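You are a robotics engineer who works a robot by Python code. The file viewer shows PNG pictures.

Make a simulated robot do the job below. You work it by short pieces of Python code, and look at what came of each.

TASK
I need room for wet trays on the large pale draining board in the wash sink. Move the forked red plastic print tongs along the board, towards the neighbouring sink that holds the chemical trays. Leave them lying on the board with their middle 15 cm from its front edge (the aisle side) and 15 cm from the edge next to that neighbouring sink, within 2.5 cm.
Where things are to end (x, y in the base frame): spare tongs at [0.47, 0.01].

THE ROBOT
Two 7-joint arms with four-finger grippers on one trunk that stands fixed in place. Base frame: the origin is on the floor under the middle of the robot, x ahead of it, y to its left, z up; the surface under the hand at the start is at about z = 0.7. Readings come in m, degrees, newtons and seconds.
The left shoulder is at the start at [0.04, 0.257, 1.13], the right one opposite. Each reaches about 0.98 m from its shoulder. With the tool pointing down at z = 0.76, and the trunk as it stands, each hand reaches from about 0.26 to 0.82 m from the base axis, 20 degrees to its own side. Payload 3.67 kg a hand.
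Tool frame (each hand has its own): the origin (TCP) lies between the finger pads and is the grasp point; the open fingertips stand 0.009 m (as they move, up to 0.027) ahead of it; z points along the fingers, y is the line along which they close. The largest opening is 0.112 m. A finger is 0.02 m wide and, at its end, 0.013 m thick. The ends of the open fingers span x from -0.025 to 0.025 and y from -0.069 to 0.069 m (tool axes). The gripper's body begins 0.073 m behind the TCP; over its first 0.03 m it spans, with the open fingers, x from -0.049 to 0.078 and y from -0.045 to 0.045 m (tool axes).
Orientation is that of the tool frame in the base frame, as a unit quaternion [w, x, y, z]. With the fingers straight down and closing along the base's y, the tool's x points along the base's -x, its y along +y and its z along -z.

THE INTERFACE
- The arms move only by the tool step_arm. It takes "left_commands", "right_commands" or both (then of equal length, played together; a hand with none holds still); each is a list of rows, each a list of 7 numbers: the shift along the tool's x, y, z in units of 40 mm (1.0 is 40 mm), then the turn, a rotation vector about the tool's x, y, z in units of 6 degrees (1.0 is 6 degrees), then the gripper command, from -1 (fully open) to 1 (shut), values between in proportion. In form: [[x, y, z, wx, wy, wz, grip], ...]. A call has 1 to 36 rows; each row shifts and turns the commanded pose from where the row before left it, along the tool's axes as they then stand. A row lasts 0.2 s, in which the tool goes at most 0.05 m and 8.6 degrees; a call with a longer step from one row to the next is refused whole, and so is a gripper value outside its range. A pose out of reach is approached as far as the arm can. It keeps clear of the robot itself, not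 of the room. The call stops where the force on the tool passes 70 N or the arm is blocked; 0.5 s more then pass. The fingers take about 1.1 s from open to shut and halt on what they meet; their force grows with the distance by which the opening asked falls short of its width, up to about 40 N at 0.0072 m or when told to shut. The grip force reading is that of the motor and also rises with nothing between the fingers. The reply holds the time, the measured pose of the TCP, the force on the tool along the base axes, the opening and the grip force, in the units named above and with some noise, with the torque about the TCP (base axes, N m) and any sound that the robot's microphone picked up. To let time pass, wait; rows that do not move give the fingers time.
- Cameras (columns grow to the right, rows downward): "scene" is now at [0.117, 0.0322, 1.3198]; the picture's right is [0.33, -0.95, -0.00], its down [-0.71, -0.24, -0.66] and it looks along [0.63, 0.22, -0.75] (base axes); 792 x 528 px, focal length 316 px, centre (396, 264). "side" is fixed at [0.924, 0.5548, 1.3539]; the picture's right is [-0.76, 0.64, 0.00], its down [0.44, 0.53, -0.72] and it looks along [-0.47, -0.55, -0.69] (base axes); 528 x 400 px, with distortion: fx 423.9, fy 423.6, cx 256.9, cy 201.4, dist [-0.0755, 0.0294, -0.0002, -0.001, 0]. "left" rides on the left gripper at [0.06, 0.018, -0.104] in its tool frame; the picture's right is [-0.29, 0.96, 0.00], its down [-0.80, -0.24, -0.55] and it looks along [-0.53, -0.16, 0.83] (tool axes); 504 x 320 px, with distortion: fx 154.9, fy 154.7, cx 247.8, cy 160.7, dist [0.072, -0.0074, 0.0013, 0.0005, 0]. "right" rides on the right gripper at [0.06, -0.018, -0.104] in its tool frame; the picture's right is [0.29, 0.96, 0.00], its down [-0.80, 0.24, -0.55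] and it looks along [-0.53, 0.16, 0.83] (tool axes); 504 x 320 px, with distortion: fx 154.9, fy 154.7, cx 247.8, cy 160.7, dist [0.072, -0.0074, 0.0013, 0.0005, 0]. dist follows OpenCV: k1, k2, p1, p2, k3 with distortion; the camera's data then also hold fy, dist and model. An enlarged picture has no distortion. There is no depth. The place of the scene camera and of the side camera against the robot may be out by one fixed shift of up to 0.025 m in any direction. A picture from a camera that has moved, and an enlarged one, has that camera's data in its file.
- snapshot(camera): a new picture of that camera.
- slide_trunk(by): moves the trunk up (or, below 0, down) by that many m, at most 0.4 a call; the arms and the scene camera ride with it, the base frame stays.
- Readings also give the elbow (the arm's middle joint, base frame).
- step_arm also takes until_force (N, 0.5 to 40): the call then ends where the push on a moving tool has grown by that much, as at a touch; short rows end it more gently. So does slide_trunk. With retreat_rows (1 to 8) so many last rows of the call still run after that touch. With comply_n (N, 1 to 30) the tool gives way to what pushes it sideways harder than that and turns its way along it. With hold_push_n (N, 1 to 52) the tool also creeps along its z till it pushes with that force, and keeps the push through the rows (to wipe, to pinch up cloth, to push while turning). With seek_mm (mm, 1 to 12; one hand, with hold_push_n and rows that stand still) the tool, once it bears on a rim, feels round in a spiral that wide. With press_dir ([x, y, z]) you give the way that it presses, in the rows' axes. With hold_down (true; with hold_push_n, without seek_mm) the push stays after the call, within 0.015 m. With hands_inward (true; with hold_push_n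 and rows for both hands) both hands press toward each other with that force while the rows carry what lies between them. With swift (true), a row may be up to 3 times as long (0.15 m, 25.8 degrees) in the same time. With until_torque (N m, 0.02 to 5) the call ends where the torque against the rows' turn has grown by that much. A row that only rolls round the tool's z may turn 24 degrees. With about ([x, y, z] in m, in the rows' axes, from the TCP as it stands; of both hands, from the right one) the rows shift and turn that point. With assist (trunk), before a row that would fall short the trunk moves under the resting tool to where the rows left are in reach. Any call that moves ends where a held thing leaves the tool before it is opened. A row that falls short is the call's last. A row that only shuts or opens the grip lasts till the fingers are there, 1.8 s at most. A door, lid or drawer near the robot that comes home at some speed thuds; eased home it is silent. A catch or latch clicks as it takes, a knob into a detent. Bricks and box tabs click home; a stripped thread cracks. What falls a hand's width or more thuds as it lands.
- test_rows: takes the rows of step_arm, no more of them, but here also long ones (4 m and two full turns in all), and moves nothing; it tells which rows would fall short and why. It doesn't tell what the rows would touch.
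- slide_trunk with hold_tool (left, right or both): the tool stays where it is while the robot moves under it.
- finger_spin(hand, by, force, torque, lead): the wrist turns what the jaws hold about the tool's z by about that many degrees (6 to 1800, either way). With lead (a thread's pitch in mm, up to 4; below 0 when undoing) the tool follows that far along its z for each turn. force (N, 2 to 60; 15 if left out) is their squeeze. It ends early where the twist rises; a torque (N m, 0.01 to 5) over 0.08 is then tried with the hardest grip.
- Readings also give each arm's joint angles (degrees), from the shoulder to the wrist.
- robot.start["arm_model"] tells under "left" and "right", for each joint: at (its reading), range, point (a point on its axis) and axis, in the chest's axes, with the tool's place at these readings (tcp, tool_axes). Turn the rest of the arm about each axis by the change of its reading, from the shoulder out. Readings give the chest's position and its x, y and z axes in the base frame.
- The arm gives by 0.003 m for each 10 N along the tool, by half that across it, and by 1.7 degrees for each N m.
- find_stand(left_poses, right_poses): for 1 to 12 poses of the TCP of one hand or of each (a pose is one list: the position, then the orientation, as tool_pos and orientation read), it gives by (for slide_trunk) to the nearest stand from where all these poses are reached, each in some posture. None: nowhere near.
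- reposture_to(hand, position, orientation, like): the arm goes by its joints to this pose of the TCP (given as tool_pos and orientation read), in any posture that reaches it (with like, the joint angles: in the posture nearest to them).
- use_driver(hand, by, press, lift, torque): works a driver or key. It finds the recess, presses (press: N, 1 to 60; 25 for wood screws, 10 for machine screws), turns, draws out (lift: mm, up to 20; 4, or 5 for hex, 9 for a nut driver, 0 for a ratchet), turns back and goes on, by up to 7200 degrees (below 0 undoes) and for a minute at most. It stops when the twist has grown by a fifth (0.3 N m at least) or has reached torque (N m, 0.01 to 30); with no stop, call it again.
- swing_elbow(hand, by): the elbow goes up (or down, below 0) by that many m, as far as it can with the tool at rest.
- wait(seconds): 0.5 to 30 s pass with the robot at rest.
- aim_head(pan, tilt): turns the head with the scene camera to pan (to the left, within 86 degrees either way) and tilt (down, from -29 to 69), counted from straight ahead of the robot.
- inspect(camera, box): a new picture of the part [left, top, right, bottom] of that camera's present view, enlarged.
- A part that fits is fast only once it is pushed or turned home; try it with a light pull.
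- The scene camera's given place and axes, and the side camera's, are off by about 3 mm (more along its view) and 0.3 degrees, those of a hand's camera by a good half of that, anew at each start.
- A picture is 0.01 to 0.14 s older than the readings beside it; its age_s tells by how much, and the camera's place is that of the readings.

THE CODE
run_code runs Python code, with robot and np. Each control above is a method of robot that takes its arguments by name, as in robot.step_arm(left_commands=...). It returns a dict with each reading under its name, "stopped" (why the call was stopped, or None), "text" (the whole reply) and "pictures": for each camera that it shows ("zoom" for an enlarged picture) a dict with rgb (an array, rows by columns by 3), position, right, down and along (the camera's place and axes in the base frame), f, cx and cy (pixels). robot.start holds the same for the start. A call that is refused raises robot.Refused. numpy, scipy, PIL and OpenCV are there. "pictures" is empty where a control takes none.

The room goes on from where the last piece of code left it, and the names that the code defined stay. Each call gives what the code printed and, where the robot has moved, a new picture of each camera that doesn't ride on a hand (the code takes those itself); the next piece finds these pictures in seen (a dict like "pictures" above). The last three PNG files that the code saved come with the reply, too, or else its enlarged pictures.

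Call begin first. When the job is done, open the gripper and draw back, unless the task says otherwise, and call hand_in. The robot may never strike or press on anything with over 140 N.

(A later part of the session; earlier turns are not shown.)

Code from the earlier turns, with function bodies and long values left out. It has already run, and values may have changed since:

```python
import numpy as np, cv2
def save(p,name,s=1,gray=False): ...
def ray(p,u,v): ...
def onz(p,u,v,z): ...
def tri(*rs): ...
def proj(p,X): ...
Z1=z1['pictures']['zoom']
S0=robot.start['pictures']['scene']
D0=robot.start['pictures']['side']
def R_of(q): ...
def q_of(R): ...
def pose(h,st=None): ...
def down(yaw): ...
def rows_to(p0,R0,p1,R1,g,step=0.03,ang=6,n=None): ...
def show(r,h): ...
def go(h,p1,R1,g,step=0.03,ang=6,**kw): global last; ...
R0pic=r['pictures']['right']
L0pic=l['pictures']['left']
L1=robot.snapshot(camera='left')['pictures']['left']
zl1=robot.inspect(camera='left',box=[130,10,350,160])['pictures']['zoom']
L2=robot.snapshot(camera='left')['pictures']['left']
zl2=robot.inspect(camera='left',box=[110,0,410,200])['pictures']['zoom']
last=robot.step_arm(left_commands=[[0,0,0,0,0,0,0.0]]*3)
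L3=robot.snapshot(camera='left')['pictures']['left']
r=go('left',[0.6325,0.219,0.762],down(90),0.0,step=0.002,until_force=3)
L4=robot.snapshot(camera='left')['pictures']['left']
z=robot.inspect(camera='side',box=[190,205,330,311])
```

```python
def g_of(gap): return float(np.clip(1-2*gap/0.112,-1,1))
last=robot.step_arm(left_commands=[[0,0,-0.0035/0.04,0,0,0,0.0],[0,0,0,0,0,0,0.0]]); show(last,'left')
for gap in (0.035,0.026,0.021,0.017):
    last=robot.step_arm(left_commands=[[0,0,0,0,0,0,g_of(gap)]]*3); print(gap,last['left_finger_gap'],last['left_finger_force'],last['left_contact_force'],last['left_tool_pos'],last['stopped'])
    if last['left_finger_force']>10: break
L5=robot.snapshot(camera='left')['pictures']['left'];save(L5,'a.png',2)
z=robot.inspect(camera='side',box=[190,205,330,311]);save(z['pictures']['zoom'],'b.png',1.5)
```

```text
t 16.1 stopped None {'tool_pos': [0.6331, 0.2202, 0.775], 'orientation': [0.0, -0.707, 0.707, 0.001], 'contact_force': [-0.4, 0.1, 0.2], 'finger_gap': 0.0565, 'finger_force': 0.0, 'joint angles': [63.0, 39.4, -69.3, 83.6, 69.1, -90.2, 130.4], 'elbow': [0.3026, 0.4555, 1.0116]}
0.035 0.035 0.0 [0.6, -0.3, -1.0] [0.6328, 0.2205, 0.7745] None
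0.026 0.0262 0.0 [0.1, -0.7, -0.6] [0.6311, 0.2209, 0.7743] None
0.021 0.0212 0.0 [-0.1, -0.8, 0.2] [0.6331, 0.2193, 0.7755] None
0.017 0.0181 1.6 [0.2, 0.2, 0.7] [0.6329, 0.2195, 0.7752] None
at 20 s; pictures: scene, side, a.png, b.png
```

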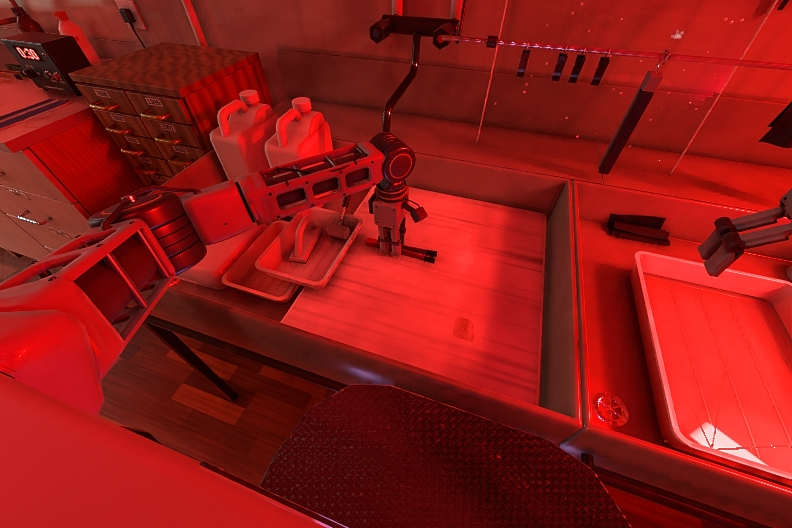

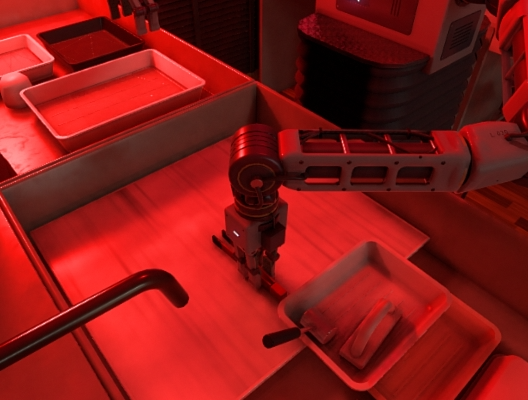

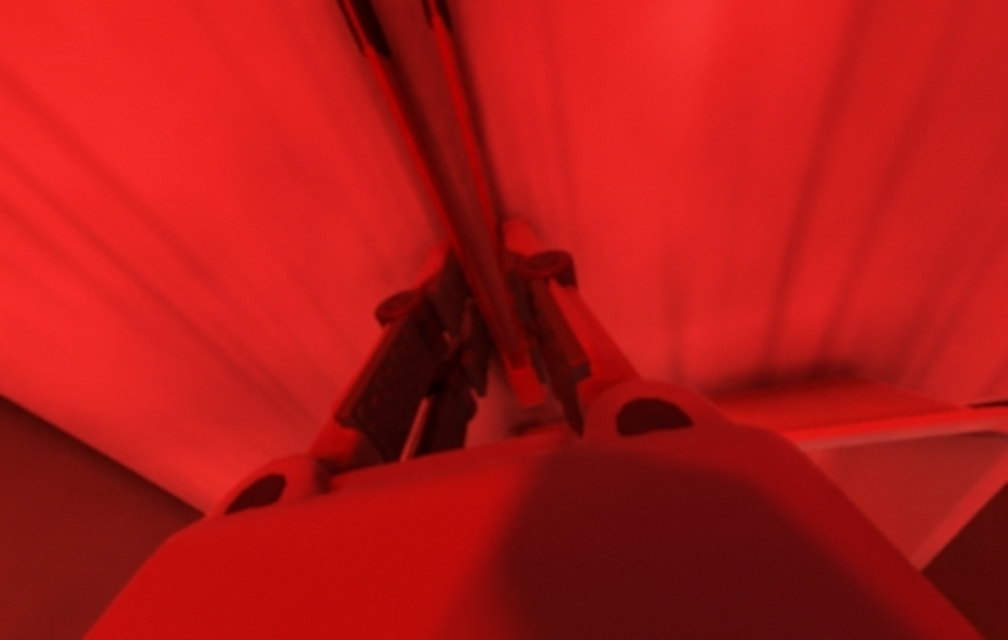

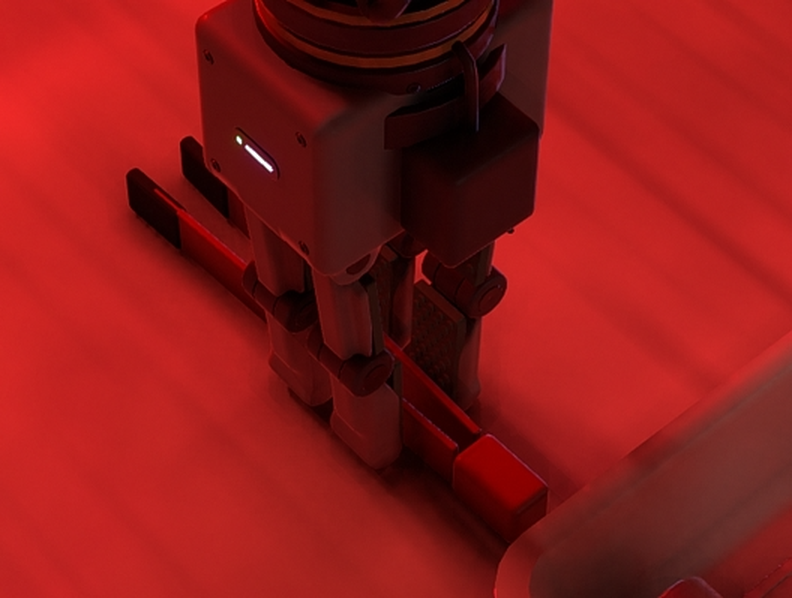

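```python
G=g_of(0.0125)
last=robot.step_arm(left_commands=[[0,0,0,0,0,0,G]]*4); show(last,'left')
if last['left_finger_force']<10:
    G=g_of(0.009)
    last=robot.step_arm(left_commands=[[0,0,0,0,0,0,G]]*4); show(last,'left')
pg,Rg=pose('left')
L6=robot.snapshot(camera='left')['pictures']['left']
go('left',pg+[0,-0.003,0.02],down(90),G,step=0.005)
L7=robot.snapshot(camera='left')['pictures']['left'];save(np.vstack([L6['rgb'],L7['rgb']]),'a.png',1.5)
z=robot.inspect(camera='side',box=[190,205,330,311]);save(z['pictures']['zoom'],'b.png',1.5)
z=robot.inspect(camera='scene',box=[330,200,470,293]);save(z['pictures']['zoom'],'c.png',1)
```

```text
t 21.2 stopped None {'tool_pos': [0.6326, 0.2189, 0.7751], 'orientation': [0.002, 0.707, -0.707, 0.001], 'contact_force': [-0.8, 1.1, -0.2], 'finger_gap': 0.0119, 'finger_force': 3.9, 'joint angles': [62.9, 39.4, -69.1, 83.6, 69.3, -90.1, 130.3], 'elbow': [0.3029, 0.4558, 1.007]}
t 22.4 stopped None {'tool_pos': [0.6333, 0.2194, 0.7756], 'orientation': [0.003, 0.707, -0.707, 0.001], 'contact_force': [-1.3, 0.0, -0.4], 'finger_gap': 0.0116, 'finger_force': 12.6, 'joint angles': [63.0, 39.4, -69.1, 83.4, 69.4, -90.2, 130.2], 'elbow': [0.3029, 0.4558, 1.007]}
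t 23.9 stopped None {'tool_pos': [0.6319, 0.2154, 0.7943], 'orientation': [0.002, -0.707, 0.707, -0.002], 'contact_force': [0.5, 0.0, 0.1], 'finger_gap': 0.0116, 'finger_force': 12.8, 'joint angles': [63.9, 39.7, -68.3, 85.1, 69.6, -92.0, 131.2], 'elbow': [0.3079, 0.46, 1.0133]}
at 24 s; pictures: scene, side, a.png, b.png, c.png
```

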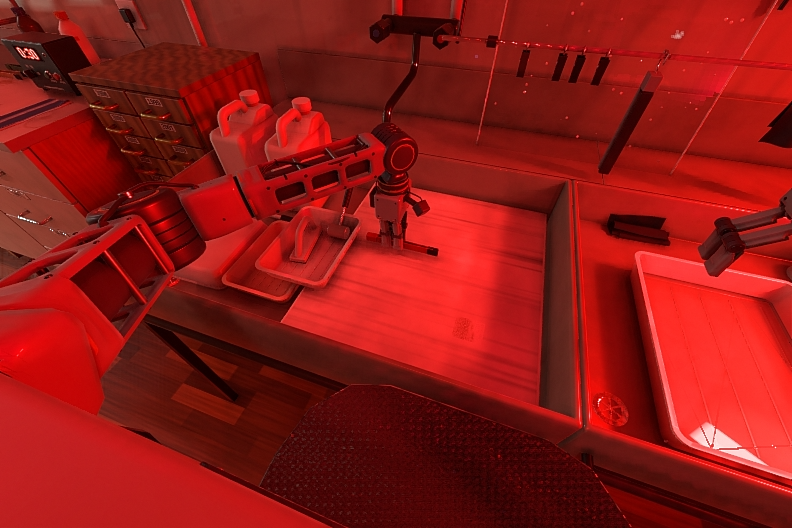

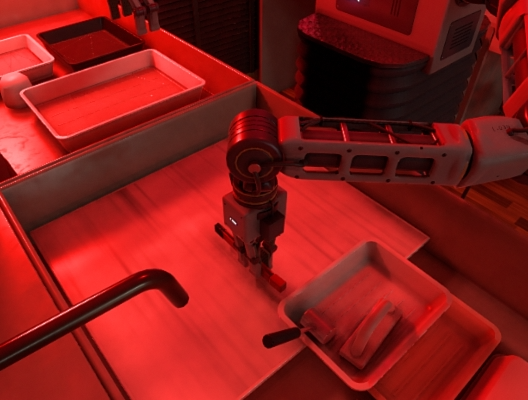

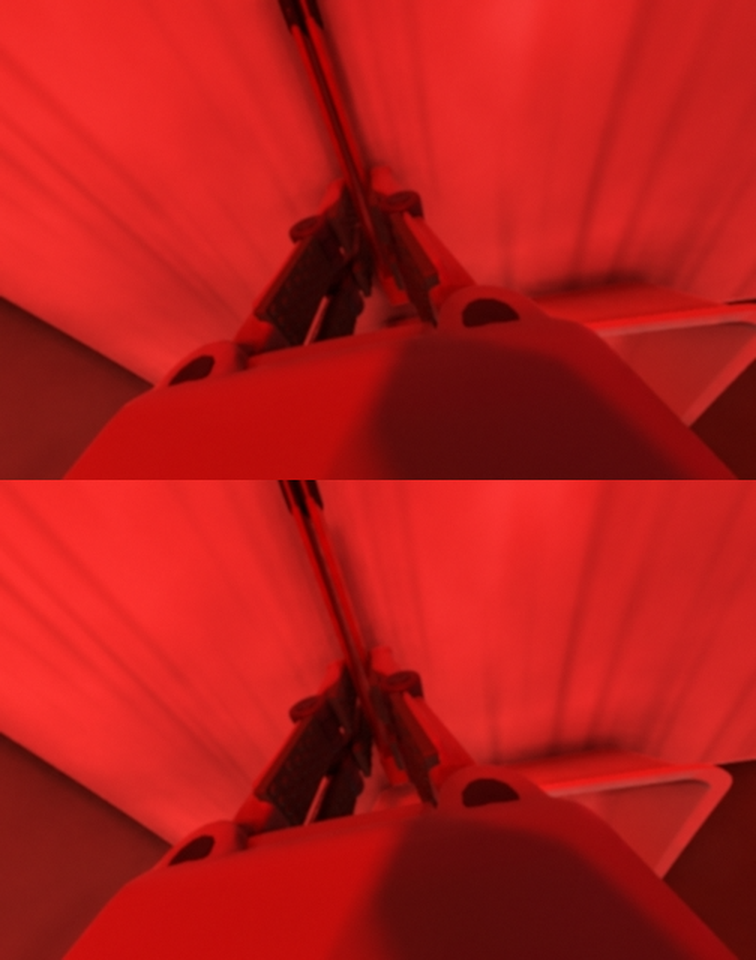

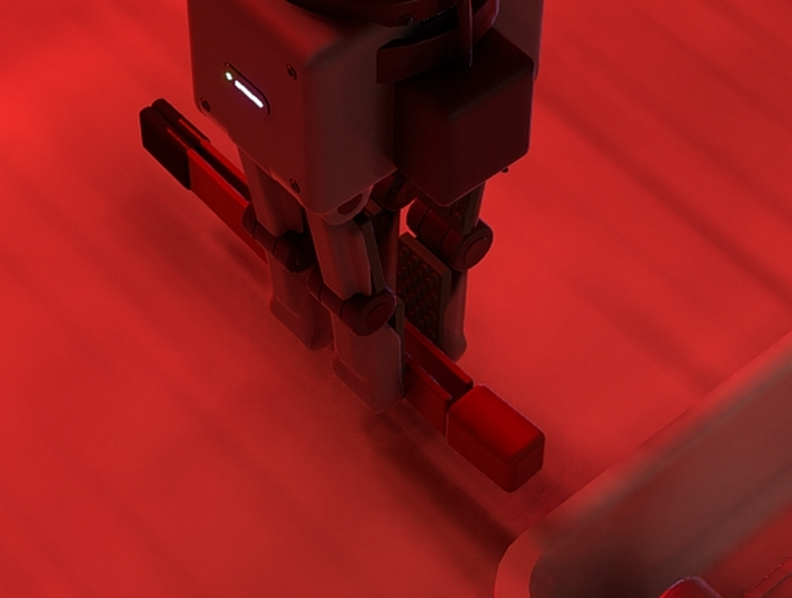

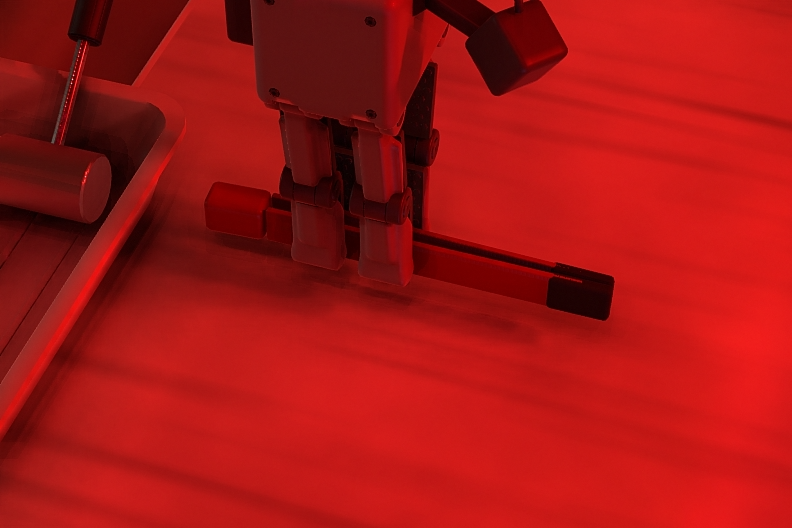

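```python
go('left',[0.625,0.195,0.815],down(90),G,step=0.01)
go('left',[0.473,0.031,0.815],down(90),G,step=0.015)
L8=robot.snapshot(camera='left')['pictures']['left'];save(L8,'a.png',2)
z=robot.inspect(camera='scene',box=[380,240,600,420]);save(z['pictures']['zoom'],'c.png',1)
```

```text
t 25.1 stopped None {'tool_pos': [0.6263, 0.1961, 0.8161], 'orientation': [-0.002, -0.707, 0.707, 0.001], 'contact_force': [-1.0, -0.2, 0.0], 'finger_gap': 0.0116, 'finger_force': 12.3, 'joint angles': [65.1, 38.3, -67.6, 86.8, 70.4, -94.8, 133.7], 'elbow': [0.3138, 0.4533, 1.021]}
t 27.5 stopped stopped in row 11 (left hand): the held thing left the tool; the commanded pose is now the measured one {'tool_pos': [0.5394, 0.1053, 0.8141], 'orientation': [-0.001, -0.707, 0.707, 0.002], 'contact_force': [-0.2, 0.0, 0.2], 'finger_gap': 0.0075, 'finger_force': 0.0, 'joint angles': [62.0, 35.6, -69.4, 101.5, 68.5, -97.4, 150.3], 'elbow': [0.3121, 0.4355, 0.9997]}
at 27 s; pictures: scene, side, a.png, c.png
```

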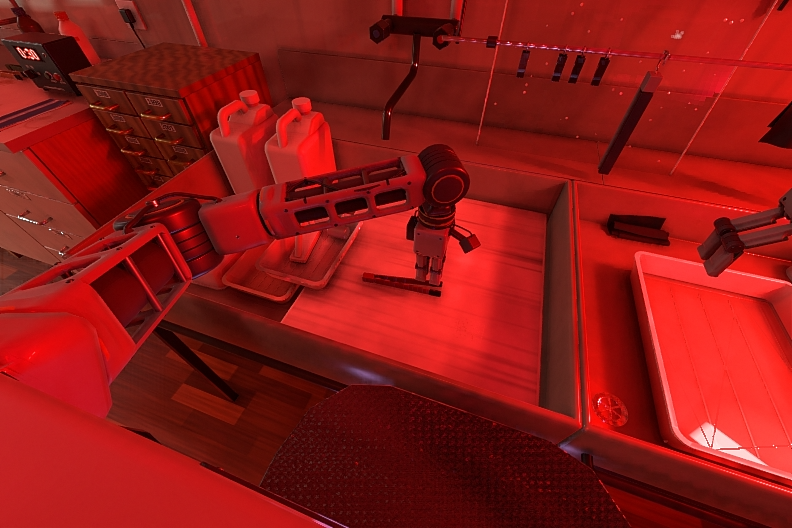

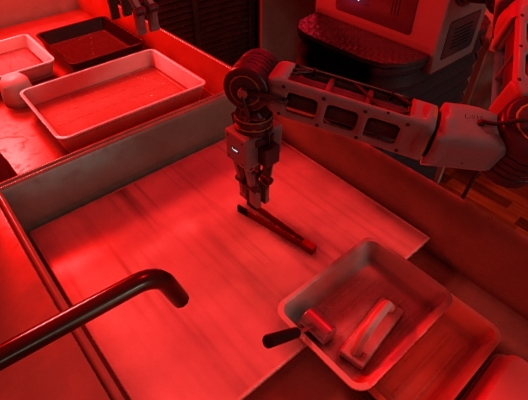

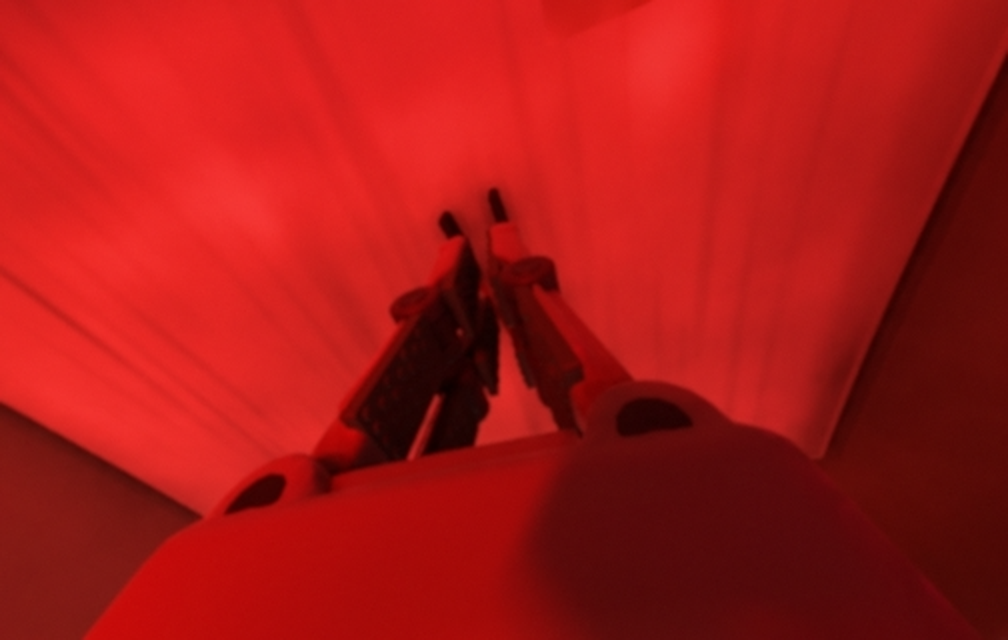

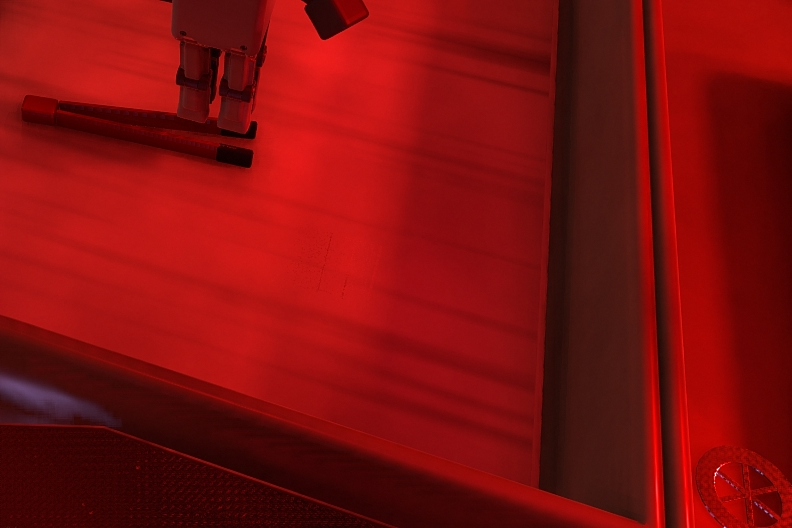

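```python
print(last['text'])
go('left',[0.54,0.12,0.85],down(90),0.0,step=0.01)
go('left',[0.545,0.17,0.85],down(90),0.0,step=0.02)
L9=robot.snapshot(camera='left')['pictures']['left'];save(L9,'a.png',2)
Z3=robot.inspect(camera='scene',box=[335,235,475,328])['pictures']['zoom'];save(Z3,'b.png',1)
Z4=robot.inspect(camera='side',box=[205,175,345,281])['pictures']['zoom'];save(Z4,'c.png',1.5)
```

```text
time: 27.5
left_tool_pos: [0.5394, 0.1053, 0.8141]
left_orientation: [-0.001, -0.707, 0.707, 0.002]
left_contact_force: [-0.2, 0.0, 0.2]
left_torque: [0.02, 0.0, 0.03]
left_finger_gap: 0.0075
left_finger_force: 0.0
left_joint angles: [62.0, 35.6, -69.4, 101.5, 68.5, -97.4, 150.3]
left_elbow: [0.3121, 0.4355, 0.9997]
right_tool_pos: [0.5188, -0.3312, 1.0009]
right_orientation: [0.0, 0.0, 1.0, 0.0]
right_contact_force: [0.4, -0.1, -0.6]
right_torque: [-0.01, -0.02, -0.01]
right_finger_gap: 0.1121
right_finger_force: 0.0
right_joint angles: [83.0, 66.7, -68.7, 109.4, -87.8, 104.8, -137.6]
right_elbow: [0.2075, -0.5668, 1.1231]
left joints allow a turn about the tool's z of: [320.0, -20.0]
trunk travel left (down, up): [-0.251, 0.263]
chest position: [0.0047, -0.0007, 1.1304]
chest axes: [[1.0, 0.0, -0.0047], [0.0, 1.0, 0.0006], [0.0047, -0.0006, 1.0]]
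head pan, tilt: [19.0, 48.2]
stopped in row 11 (left hand): the held thing left the tool; the commanded pose is now the measured one
t 28.8 stopped None {'tool_pos': [0.5409, 0.1198, 0.8504], 'orientation': [0.002, -0.707, 0.707, 0.0], 'contact_force': [-0.4, -0.1, -0.9], 'finger_gap': 0.0558, 'finger_force': 0.1, 'joint angles': [63.8, 37.5, -66.9, 103.6, 70.8, -100.5, 150.0], 'elbow': [0.3136, 0.4466, 1.011]}
t 29.9 stopped None {'tool_pos': [0.545, 0.1714, 0.8498], 'orientation': [0.0, -0.707, 0.708, -0.003], 'contact_force': [0.0, 0.4, -0.4], 'finger_gap': 0.0558, 'finger_force': 0.1, 'joint angles': [63.3, 44.4, -65.9, 105.2, 72.6, -98.6, 145.3], 'elbow': [0.2899, 0.4799, 1.02]}
at 30 s; pictures: scene, side, a.png, b.png, c.png
```

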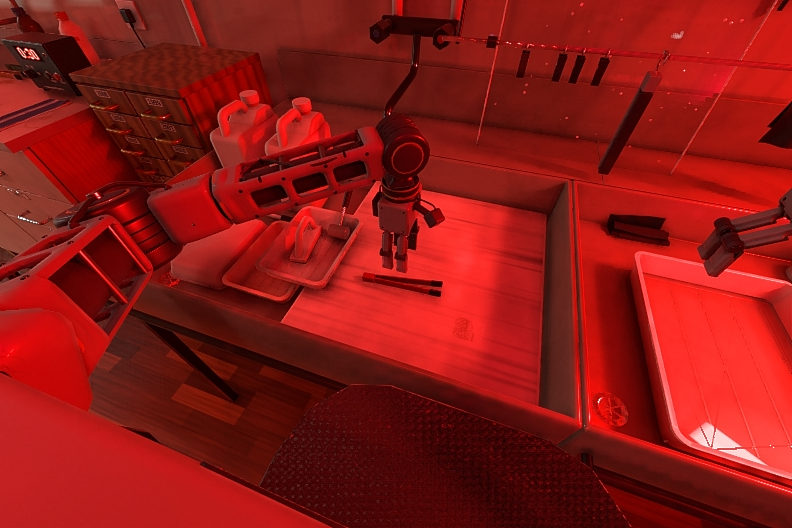

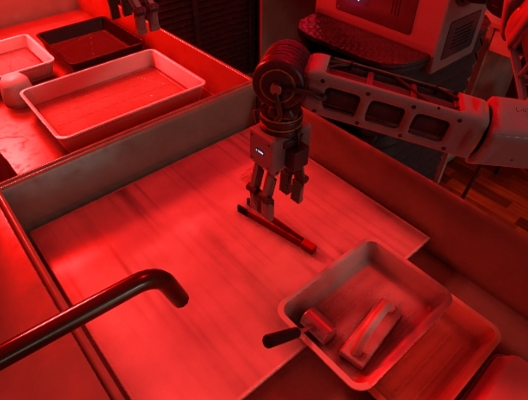

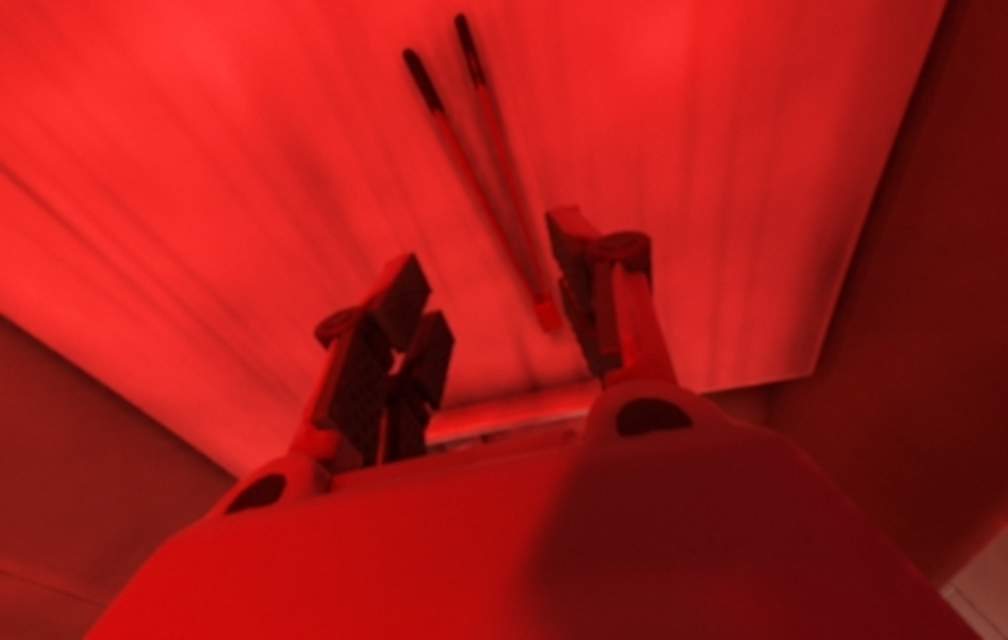

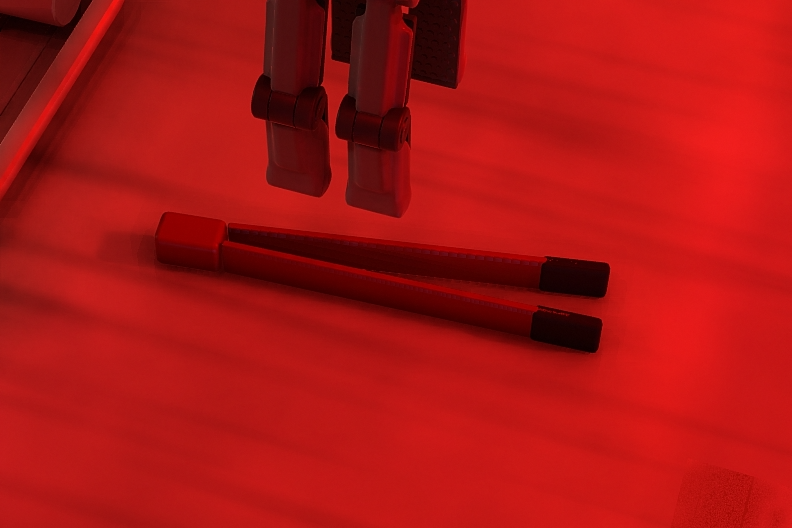

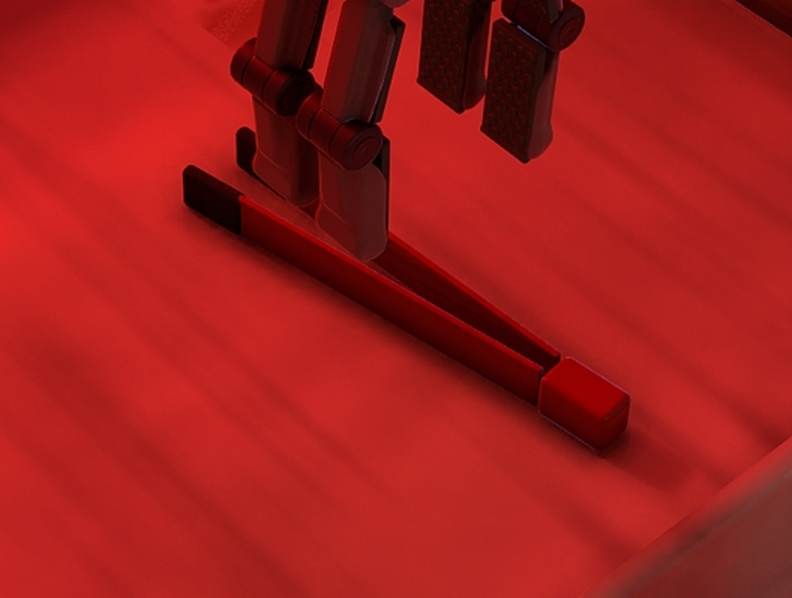

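```python
zt=0.764
print('old, scene: ',[onz(Z1,*uv,0.7715).round(4) for uv in [(607,293),(591,338),(235,228)]])
print('new, scene: ',[onz(Z3,*uv,0.7715).round(4) for uv in [(608,264),(601,318),(192,225)]])
print(tri(ray(Z3,608,264),ray(Z4,188/1.5,166/1.5)),tri(ray(Z3,601,318),ray(Z4,241/1.5,128/1.5)),tri(ray(Z3,192,225),ray(Z4,585/1.5,388/1.5)))
P={n:onz(L9,uv[0]/2,uv[1]/2,zt) for n,uv in dict(tf=(407,52),tn=(460,16),blk=(547,315),end=(551,331)).items()}
print(P)
tips=(P['tf']+P['tn'])/2; ax=P['end']-tips; print('len',np.linalg.norm(ax),'angle',np.degrees(np.arctan2(ax[1],ax[0])),'mid',(tips+P['end'])/2)
print('front edge',[onz(L9,u/2,v/2,0.747).round(4) for u,v in [(945,2),(878,180),(813,374)]])
print('front edge',[onz(L8,u/2,v/2,0.747).round(4) for u,v in [(1004,58),(900,270),(824,456)]])
```

```text
old, scene:  [array([0.6454, 0.1099, 0.7715]), array([0.6181, 0.1099, 0.7715]), array([0.6307, 0.274 , 0.7715])]
new, scene:  [array([0.5607, 0.0759, 0.7715]), array([0.5342, 0.0723, 0.7715]), array([0.5262, 0.2375, 0.7715])]
(array([0.5628, 0.0736, 0.7717]), [0.0029, 0.0029]) (array([0.5361, 0.0701, 0.7716]), [0.0027, 0.0027]) (array([0.5282, 0.2354, 0.7712]), [0.0028, 0.0028])
{'tf': array([0.56036707, 0.08002334, 0.764     ]), 'tn': array([0.53343749, 0.0763616 , 0.764     ]), 'blk': array([0.52739355, 0.23657578, 0.764     ]), 'end': array([0.52742703, 0.25130303, 0.764     ])}
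len 0.17420261672257062 angle 96.41888587094653 mid [0.53716466 0.16474775 0.764     ]
front edge [array([0.3315, 0.1374, 0.747 ]), array([0.3315, 0.2114, 0.747 ]), array([0.3302, 0.3674, 0.747 ])]
front edge [array([0.3301, 0.092 , 0.747 ]), array([0.3312, 0.1851, 0.747 ]), array([0.3286, 0.365 , 0.747 ])]
at 30 s; pictures: none, as the robot has not moved
```

```python
yaw=97.2
u=np.array([np.cos(np.radians(yaw)),np.sin(np.radians(yaw)),0])
mid=np.array([0.538,0.164,0]); gp=mid+0.012*u
go('left',gp+[0,0,0.795],down(yaw),0.0,step=0.012,ang=3)
go('left',gp+[0,0,0.7745],down(yaw),0.0,step=0.003,until_force=3)
p0,R0=pose('left')
for y in (90,85): print(y,robot.test_rows(left_commands=rows_to(p0,R0,[0.474,0.022,0.78],down(y),0,step=0.02))['text'])
L10=robot.snapshot(camera='left')['pictures']['left'];save(L10,'a.png',2)
Z4=robot.inspect(camera='side',box=[205,175,345,281])['pictures']['zoom'];save(Z4,'c.png',1.5)
```

```text
t 31.2 stopped None {'tool_pos': [0.5369, 0.1758, 0.796], 'orientation': [0.002, 0.75, -0.661, -0.001], 'contact_force': [-0.6, 0.8, -0.5], 'finger_gap': 0.0558, 'finger_force': 0.0, 'joint angles': [58.2, 45.0, -67.2, 104.7, 68.6, -94.6, 151.7], 'elbow': [0.2777, 0.4826, 0.9988]}
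t 33.3 stopped None {'tool_pos': [0.5366, 0.1761, 0.7725], 'orientation': [-0.001, 0.75, -0.661, -0.001], 'contact_force': [-0.5, 0.0, 0.4], 'finger_gap': 0.0558, 'finger_force': 0.0, 'joint angles': [56.6, 44.6, -68.1, 103.8, 66.6, -92.7, 151.4], 'elbow': [0.2742, 0.4829, 0.9907]}
90 every row is in reach
85 every row is in reach
at 33 s; pictures: scene, side, a.png, c.png
```

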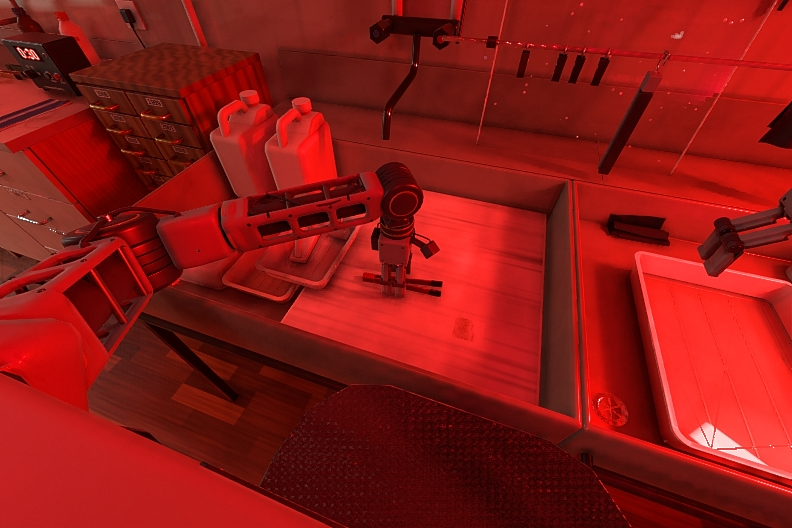

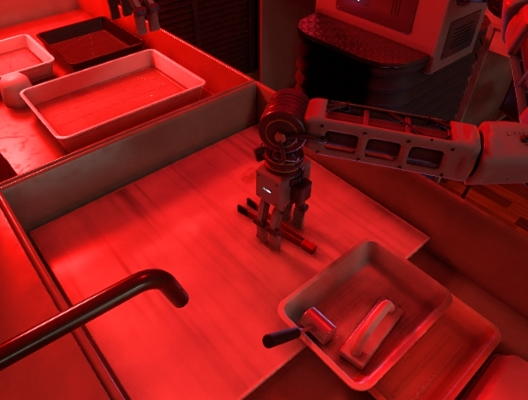

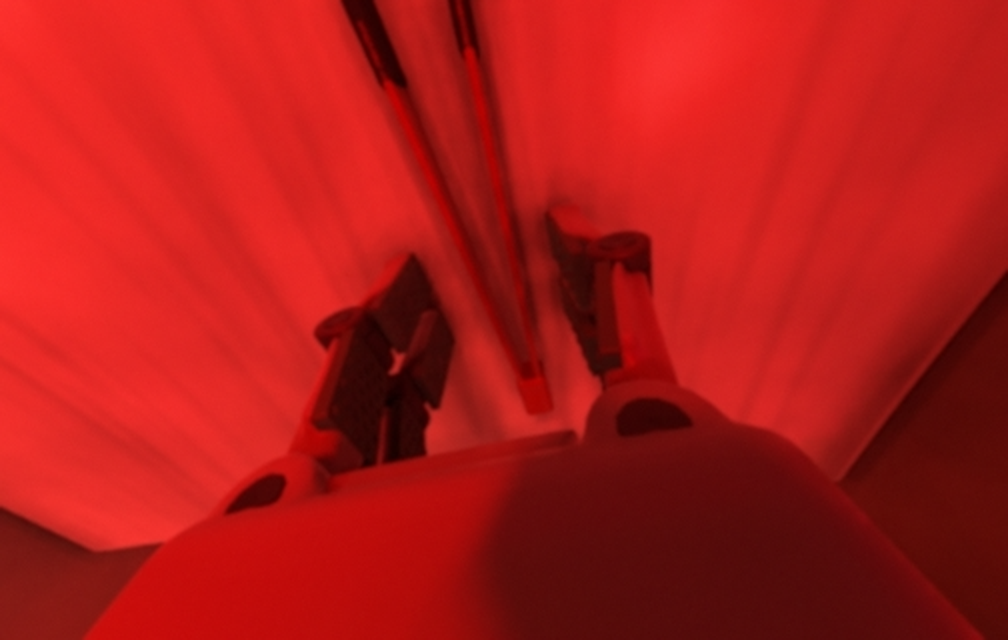

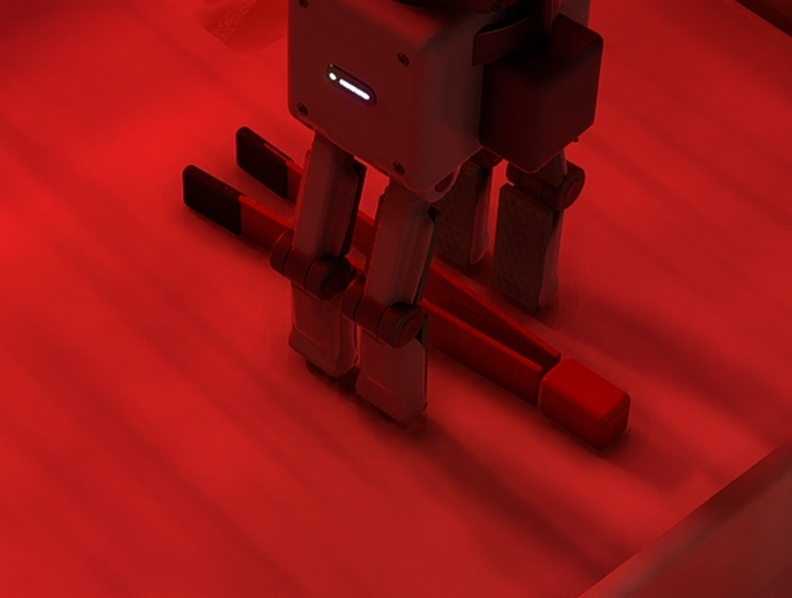

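```python
last=robot.step_arm(left_commands=[[0,0.001/0.04,-0.001/0.04,0,0,0,0.0]]); show(last,'left')
for gap in (0.03,0.02,0.014,0.004):
    G=g_of(gap)
    last=robot.step_arm(left_commands=[[0,0,0,0,0,0,G]]*3); print(gap,last['left_finger_gap'],last['left_finger_force'],last['left_contact_force'],last['left_tool_pos'],last['stopped'])
pg,Rg=pose('left')
La=robot.snapshot(camera='left')['pictures']['left']
last=robot.step_arm(left_commands=[[0,0,-0.004/0.04,0,0,0,G]]*2); show(last,'left')
Lb=robot.snapshot(camera='left')['pictures']['left'];save(np.vstack([La['rgb'],Lb['rgb']]),'a.png',1.5)
Z3=robot.inspect(camera='scene',box=[335,235,475,328])['pictures']['zoom'];save(Z3,'b.png',1)
Z4=robot.inspect(camera='side',box=[205,175,345,281])['pictures']['zoom'];save(Z4,'c.png',1.5)
```

```text
t 33.8 stopped None {'tool_pos': [0.5356, 0.1748, 0.775], 'orientation': [-0.001, 0.75, -0.661, -0.001], 'contact_force': [-0.4, 0.0, 1.0], 'finger_gap': 0.0558, 'finger_force': 0.1, 'joint angles': [56.6, 44.6, -68.0, 104.1, 66.7, -92.9, 151.6], 'elbow': [0.2742, 0.4829, 0.9907]}
0.03 0.0301 0.1 [-0.1, 0.2, -0.1] [0.5343, 0.1759, 0.7747] None
0.02 0.0203 1.7 [0.4, -0.6, -0.1] [0.5339, 0.1759, 0.7745] None
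0.014 0.0124 2.1 [0.0, -0.5, -0.6] [0.5341, 0.176, 0.7749] None
0.004 0.0118 30.8 [0.7, 0.5, 0.5] [0.5341, 0.1757, 0.7745] None
t 38.8 stopped None {'tool_pos': [0.5349, 0.175, 0.7825], 'orientation': [-0.002, 0.751, -0.66, 0.0], 'contact_force': [-0.2, -0.2, -0.2], 'finger_gap': 0.0118, 'finger_force': 30.3, 'joint angles': [57.0, 44.7, -67.4, 104.5, 67.1, -93.6, 151.7], 'elbow': [0.2725, 0.4848, 0.9955]}
at 39 s; pictures: scene, side, a.png, b.png, c.png
```

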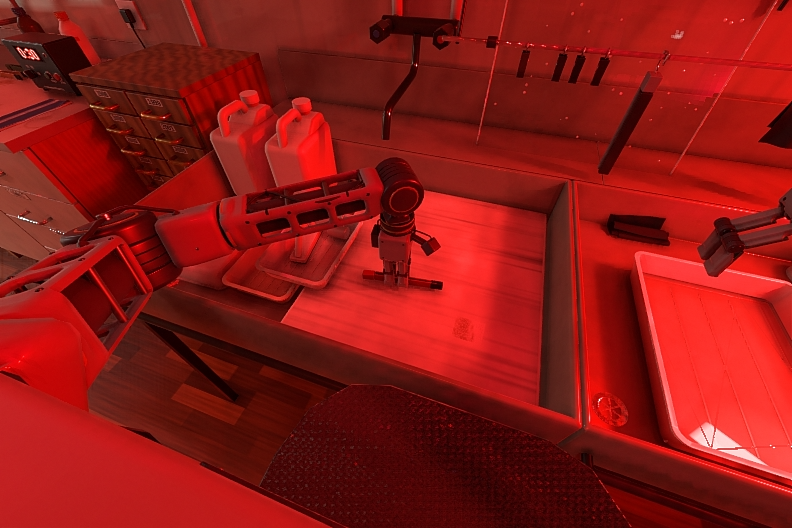

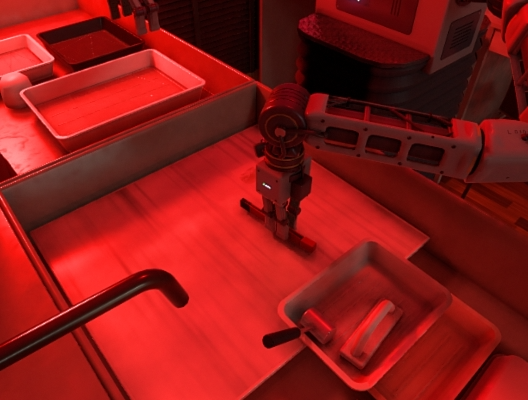

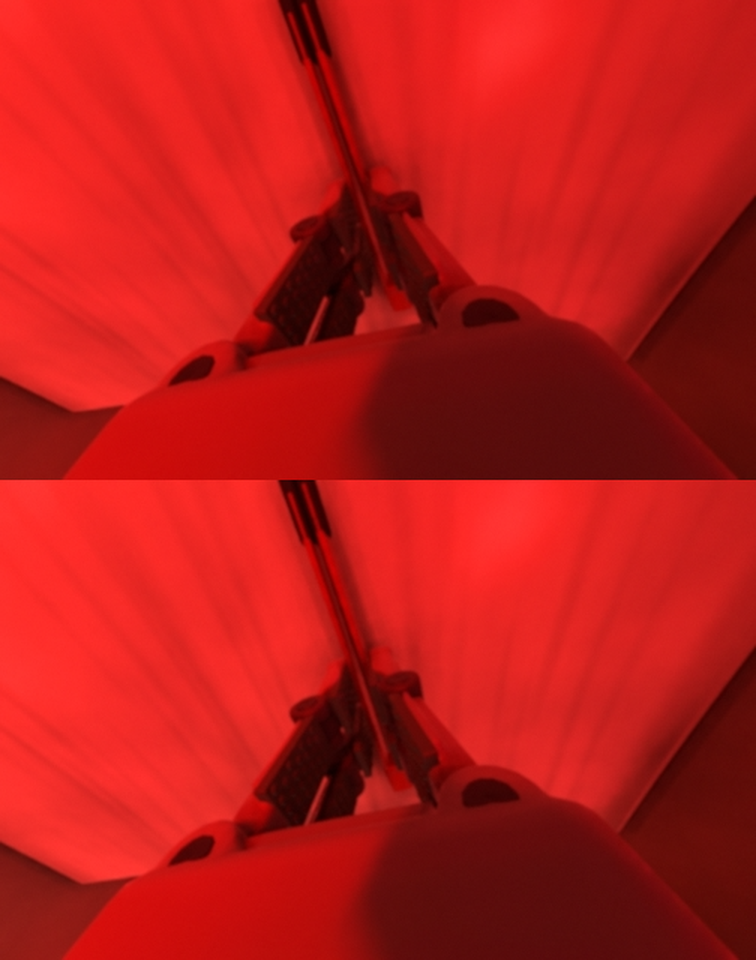

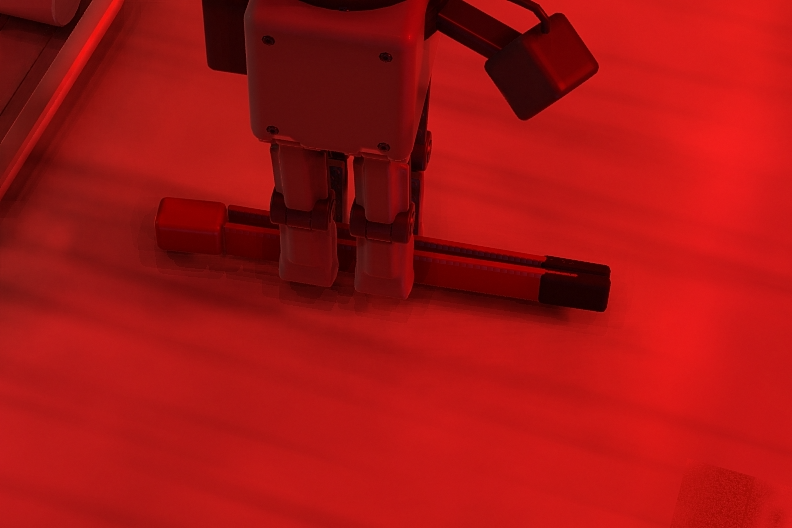

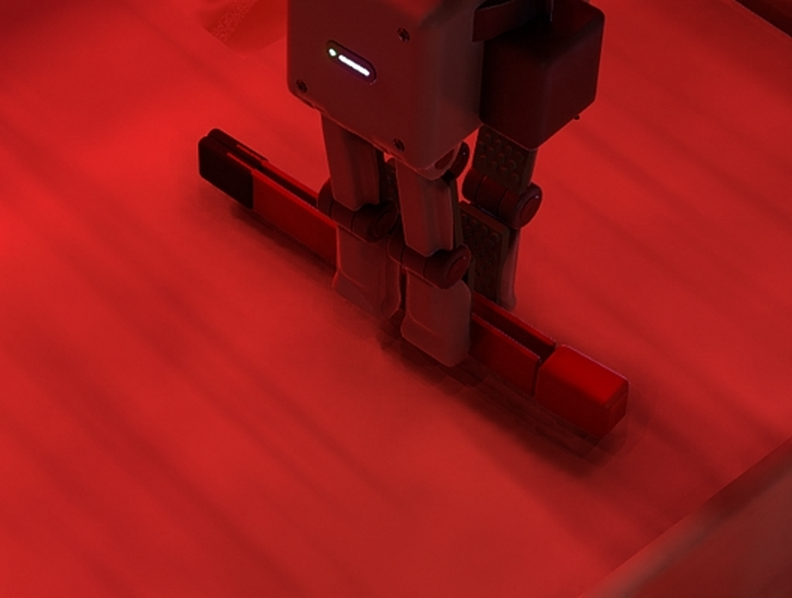

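```python
r=go('left',[0.475,0.022,0.7825],down(90),G,step=0.014)
Lc=robot.snapshot(camera='left')['pictures']['left']
if r['stopped'] is None and r['left_finger_force']>15:
    r=go('left',[0.475,0.022,0.7735],down(90),G,step=0.002,until_force=2.5)
Ld=robot.snapshot(camera='left')['pictures']['left'];save(np.vstack([Lc['rgb'],Ld['rgb']]),'a.png',1.5)
Z3=robot.inspect(camera='scene',box=[385,270,545,377])['pictures']['zoom'];save(Z3,'b.png',1)
Z4=robot.inspect(camera='side',box=[185,120,325,226])['pictures']['zoom'];save(Z4,'c.png',1.5)
```

```text
t 41.6 stopped None {'tool_pos': [0.4759, 0.0226, 0.7808], 'orientation': [-0.002, 0.708, -0.707, -0.001], 'contact_force': [0.3, -0.6, -0.2], 'finger_gap': 0.0118, 'finger_force': 30.1, 'joint angles': [58.3, 27.7, -73.5, 105.8, 63.0, -97.7, 162.2], 'elbow': [0.3234, 0.3926, 0.9689]}
t 42.8 stopped None {'tool_pos': [0.4727, 0.0208, 0.7747], 'orientation': [-0.001, -0.704, 0.71, -0.003], 'contact_force': [-0.6, 0.6, 0.6], 'finger_gap': 0.0118, 'finger_force': 30.5, 'joint angles': [57.6, 28.0, -73.8, 106.0, 62.4, -96.8, 161.7], 'elbow': [0.3174, 0.3949, 0.965]}
at 43 s; pictures: scene, side, a.png, b.png, c.png
```

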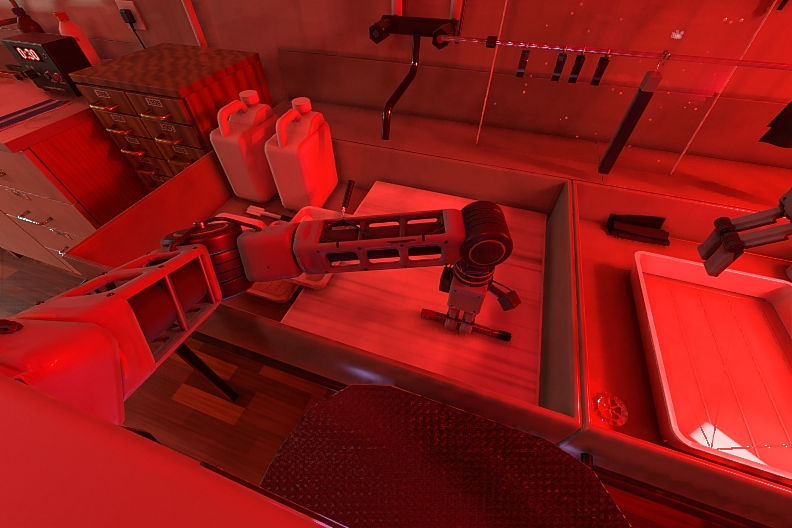

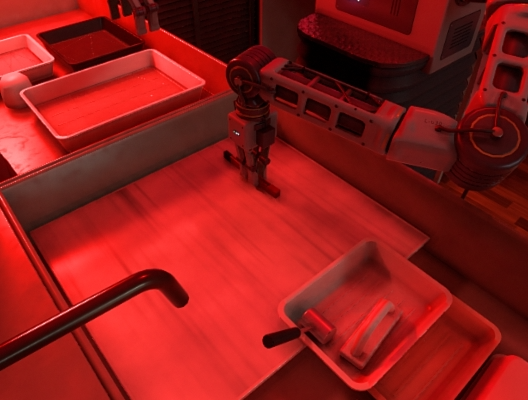

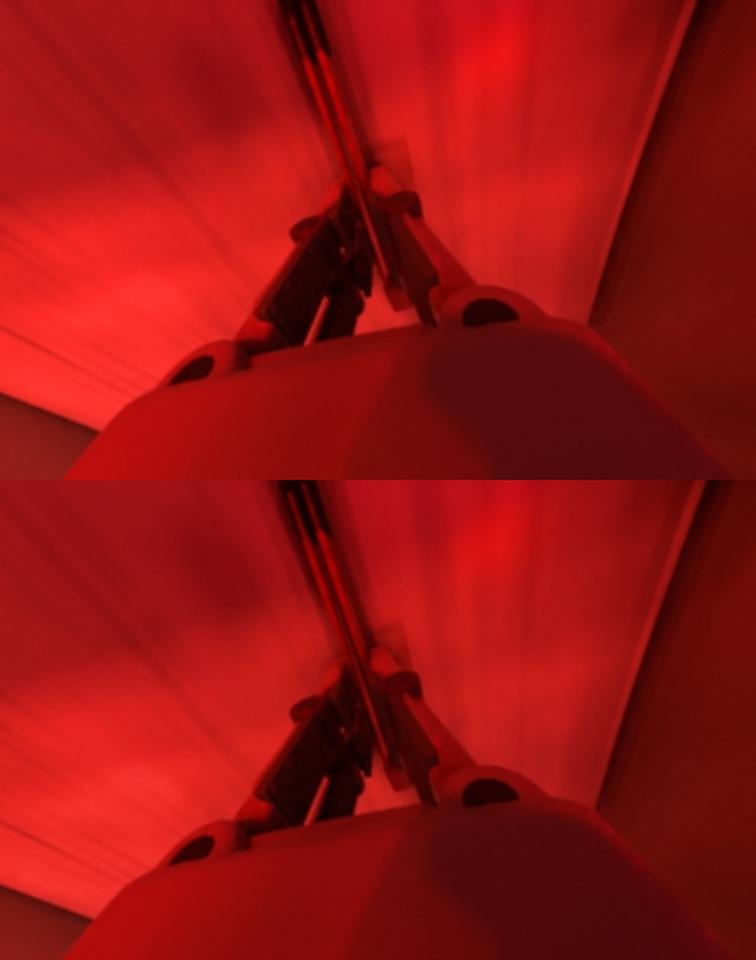

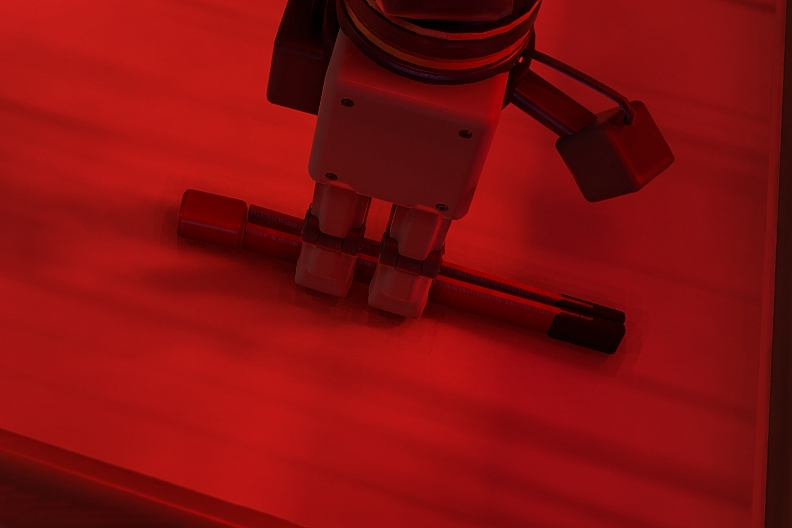

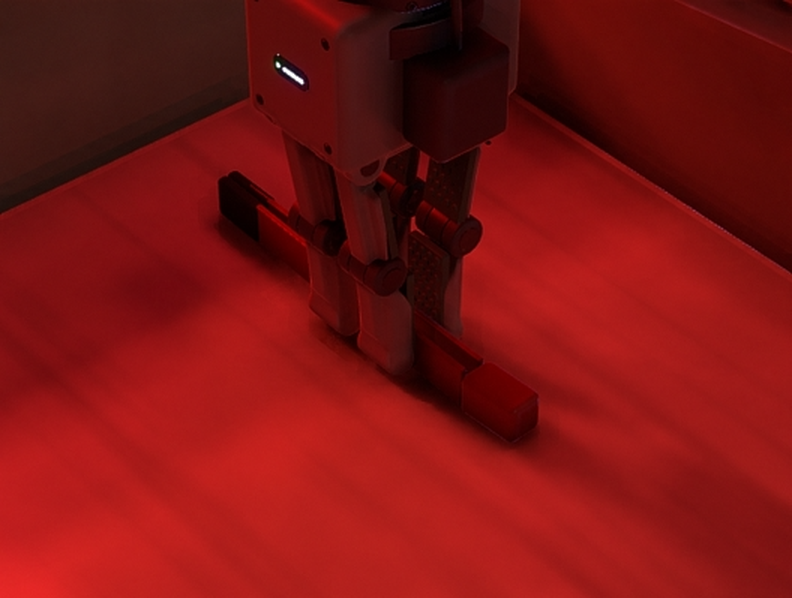

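```python
rows=[[0,0,0,0,0,0,g_of(g)] for g in (0.010,0.014,0.018,0.022,0.026,0.032,0.04,0.05,0.056,0.056)]
last=robot.step_arm(left_commands=rows); show(last,'left')
p,_=pose('left')
go('left',p+[0,0,0.04],down(90),0.0,step=0.008)
go('left',[0.48,0.0,0.90],down(90),-1,step=0.02)
Le=robot.snapshot(camera='left')['pictures']['left'];save(Le,'a.png',2)
go('left',[0.56,0.30,0.98],down(45),-1,step=0.025)
Z5=robot.inspect(camera='scene',box=[380,280,590,420])['pictures']['zoom'];save(Z5,'b.png',1.5)
Z6=robot.inspect(camera='side',box=[185,110,325,216])['pictures']['zoom'];save(Z6,'c.png',1.5)
```

```text
t 46.2 stopped None {'tool_pos': [0.4732, 0.0206, 0.7743], 'orientation': [-0.004, -0.706, 0.708, 0.0], 'contact_force': [-0.5, 0.2, 0.3], 'finger_gap': 0.056, 'finger_force': 0.0, 'joint angles': [57.5, 27.8, -73.6, 105.7, 62.6, -96.9, 161.8], 'elbow': [0.32, 0.3929, 0.9621]}
t 47.8 stopped None {'tool_pos': [0.474, 0.0196, 0.8156], 'orientation': [0.001, -0.706, 0.709, -0.002], 'contact_force': [-0.1, 0.2, -0.1], 'finger_gap': 0.056, 'finger_force': 0.2, 'joint angles': [60.4, 27.7, -71.8, 107.7, 65.6, -100.3, 163.3], 'elbow': [0.3254, 0.3921, 0.9789]}
t 49.3 stopped None {'tool_pos': [0.4802, 0.003, 0.8996], 'orientation': [-0.002, 0.709, -0.705, -0.003], 'contact_force': [-0.4, 0.6, 0.2], 'finger_gap': 0.1119, 'finger_force': 0.0, 'joint angles': [68.4, 23.6, -68.7, 106.1, 73.4, -106.9, 166.7], 'elbow': [0.3549, 0.37, 1.0204]}
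t 53.1 stopped None {'tool_pos': [0.5589, 0.2993, 0.9781], 'orientation': [-0.001, -0.384, 0.923, -0.002], 'contact_force': [0.0, -0.8, -0.3], 'finger_gap': 0.1119, 'finger_force': 0.0, 'joint angles': [80.4, 58.4, -67.8, 102.6, 88.1, -104.4, 88.0], 'elbow': [0.2488, 0.5401, 1.1003]}
at 53 s; pictures: scene, side, a.png, b.png, c.png
```

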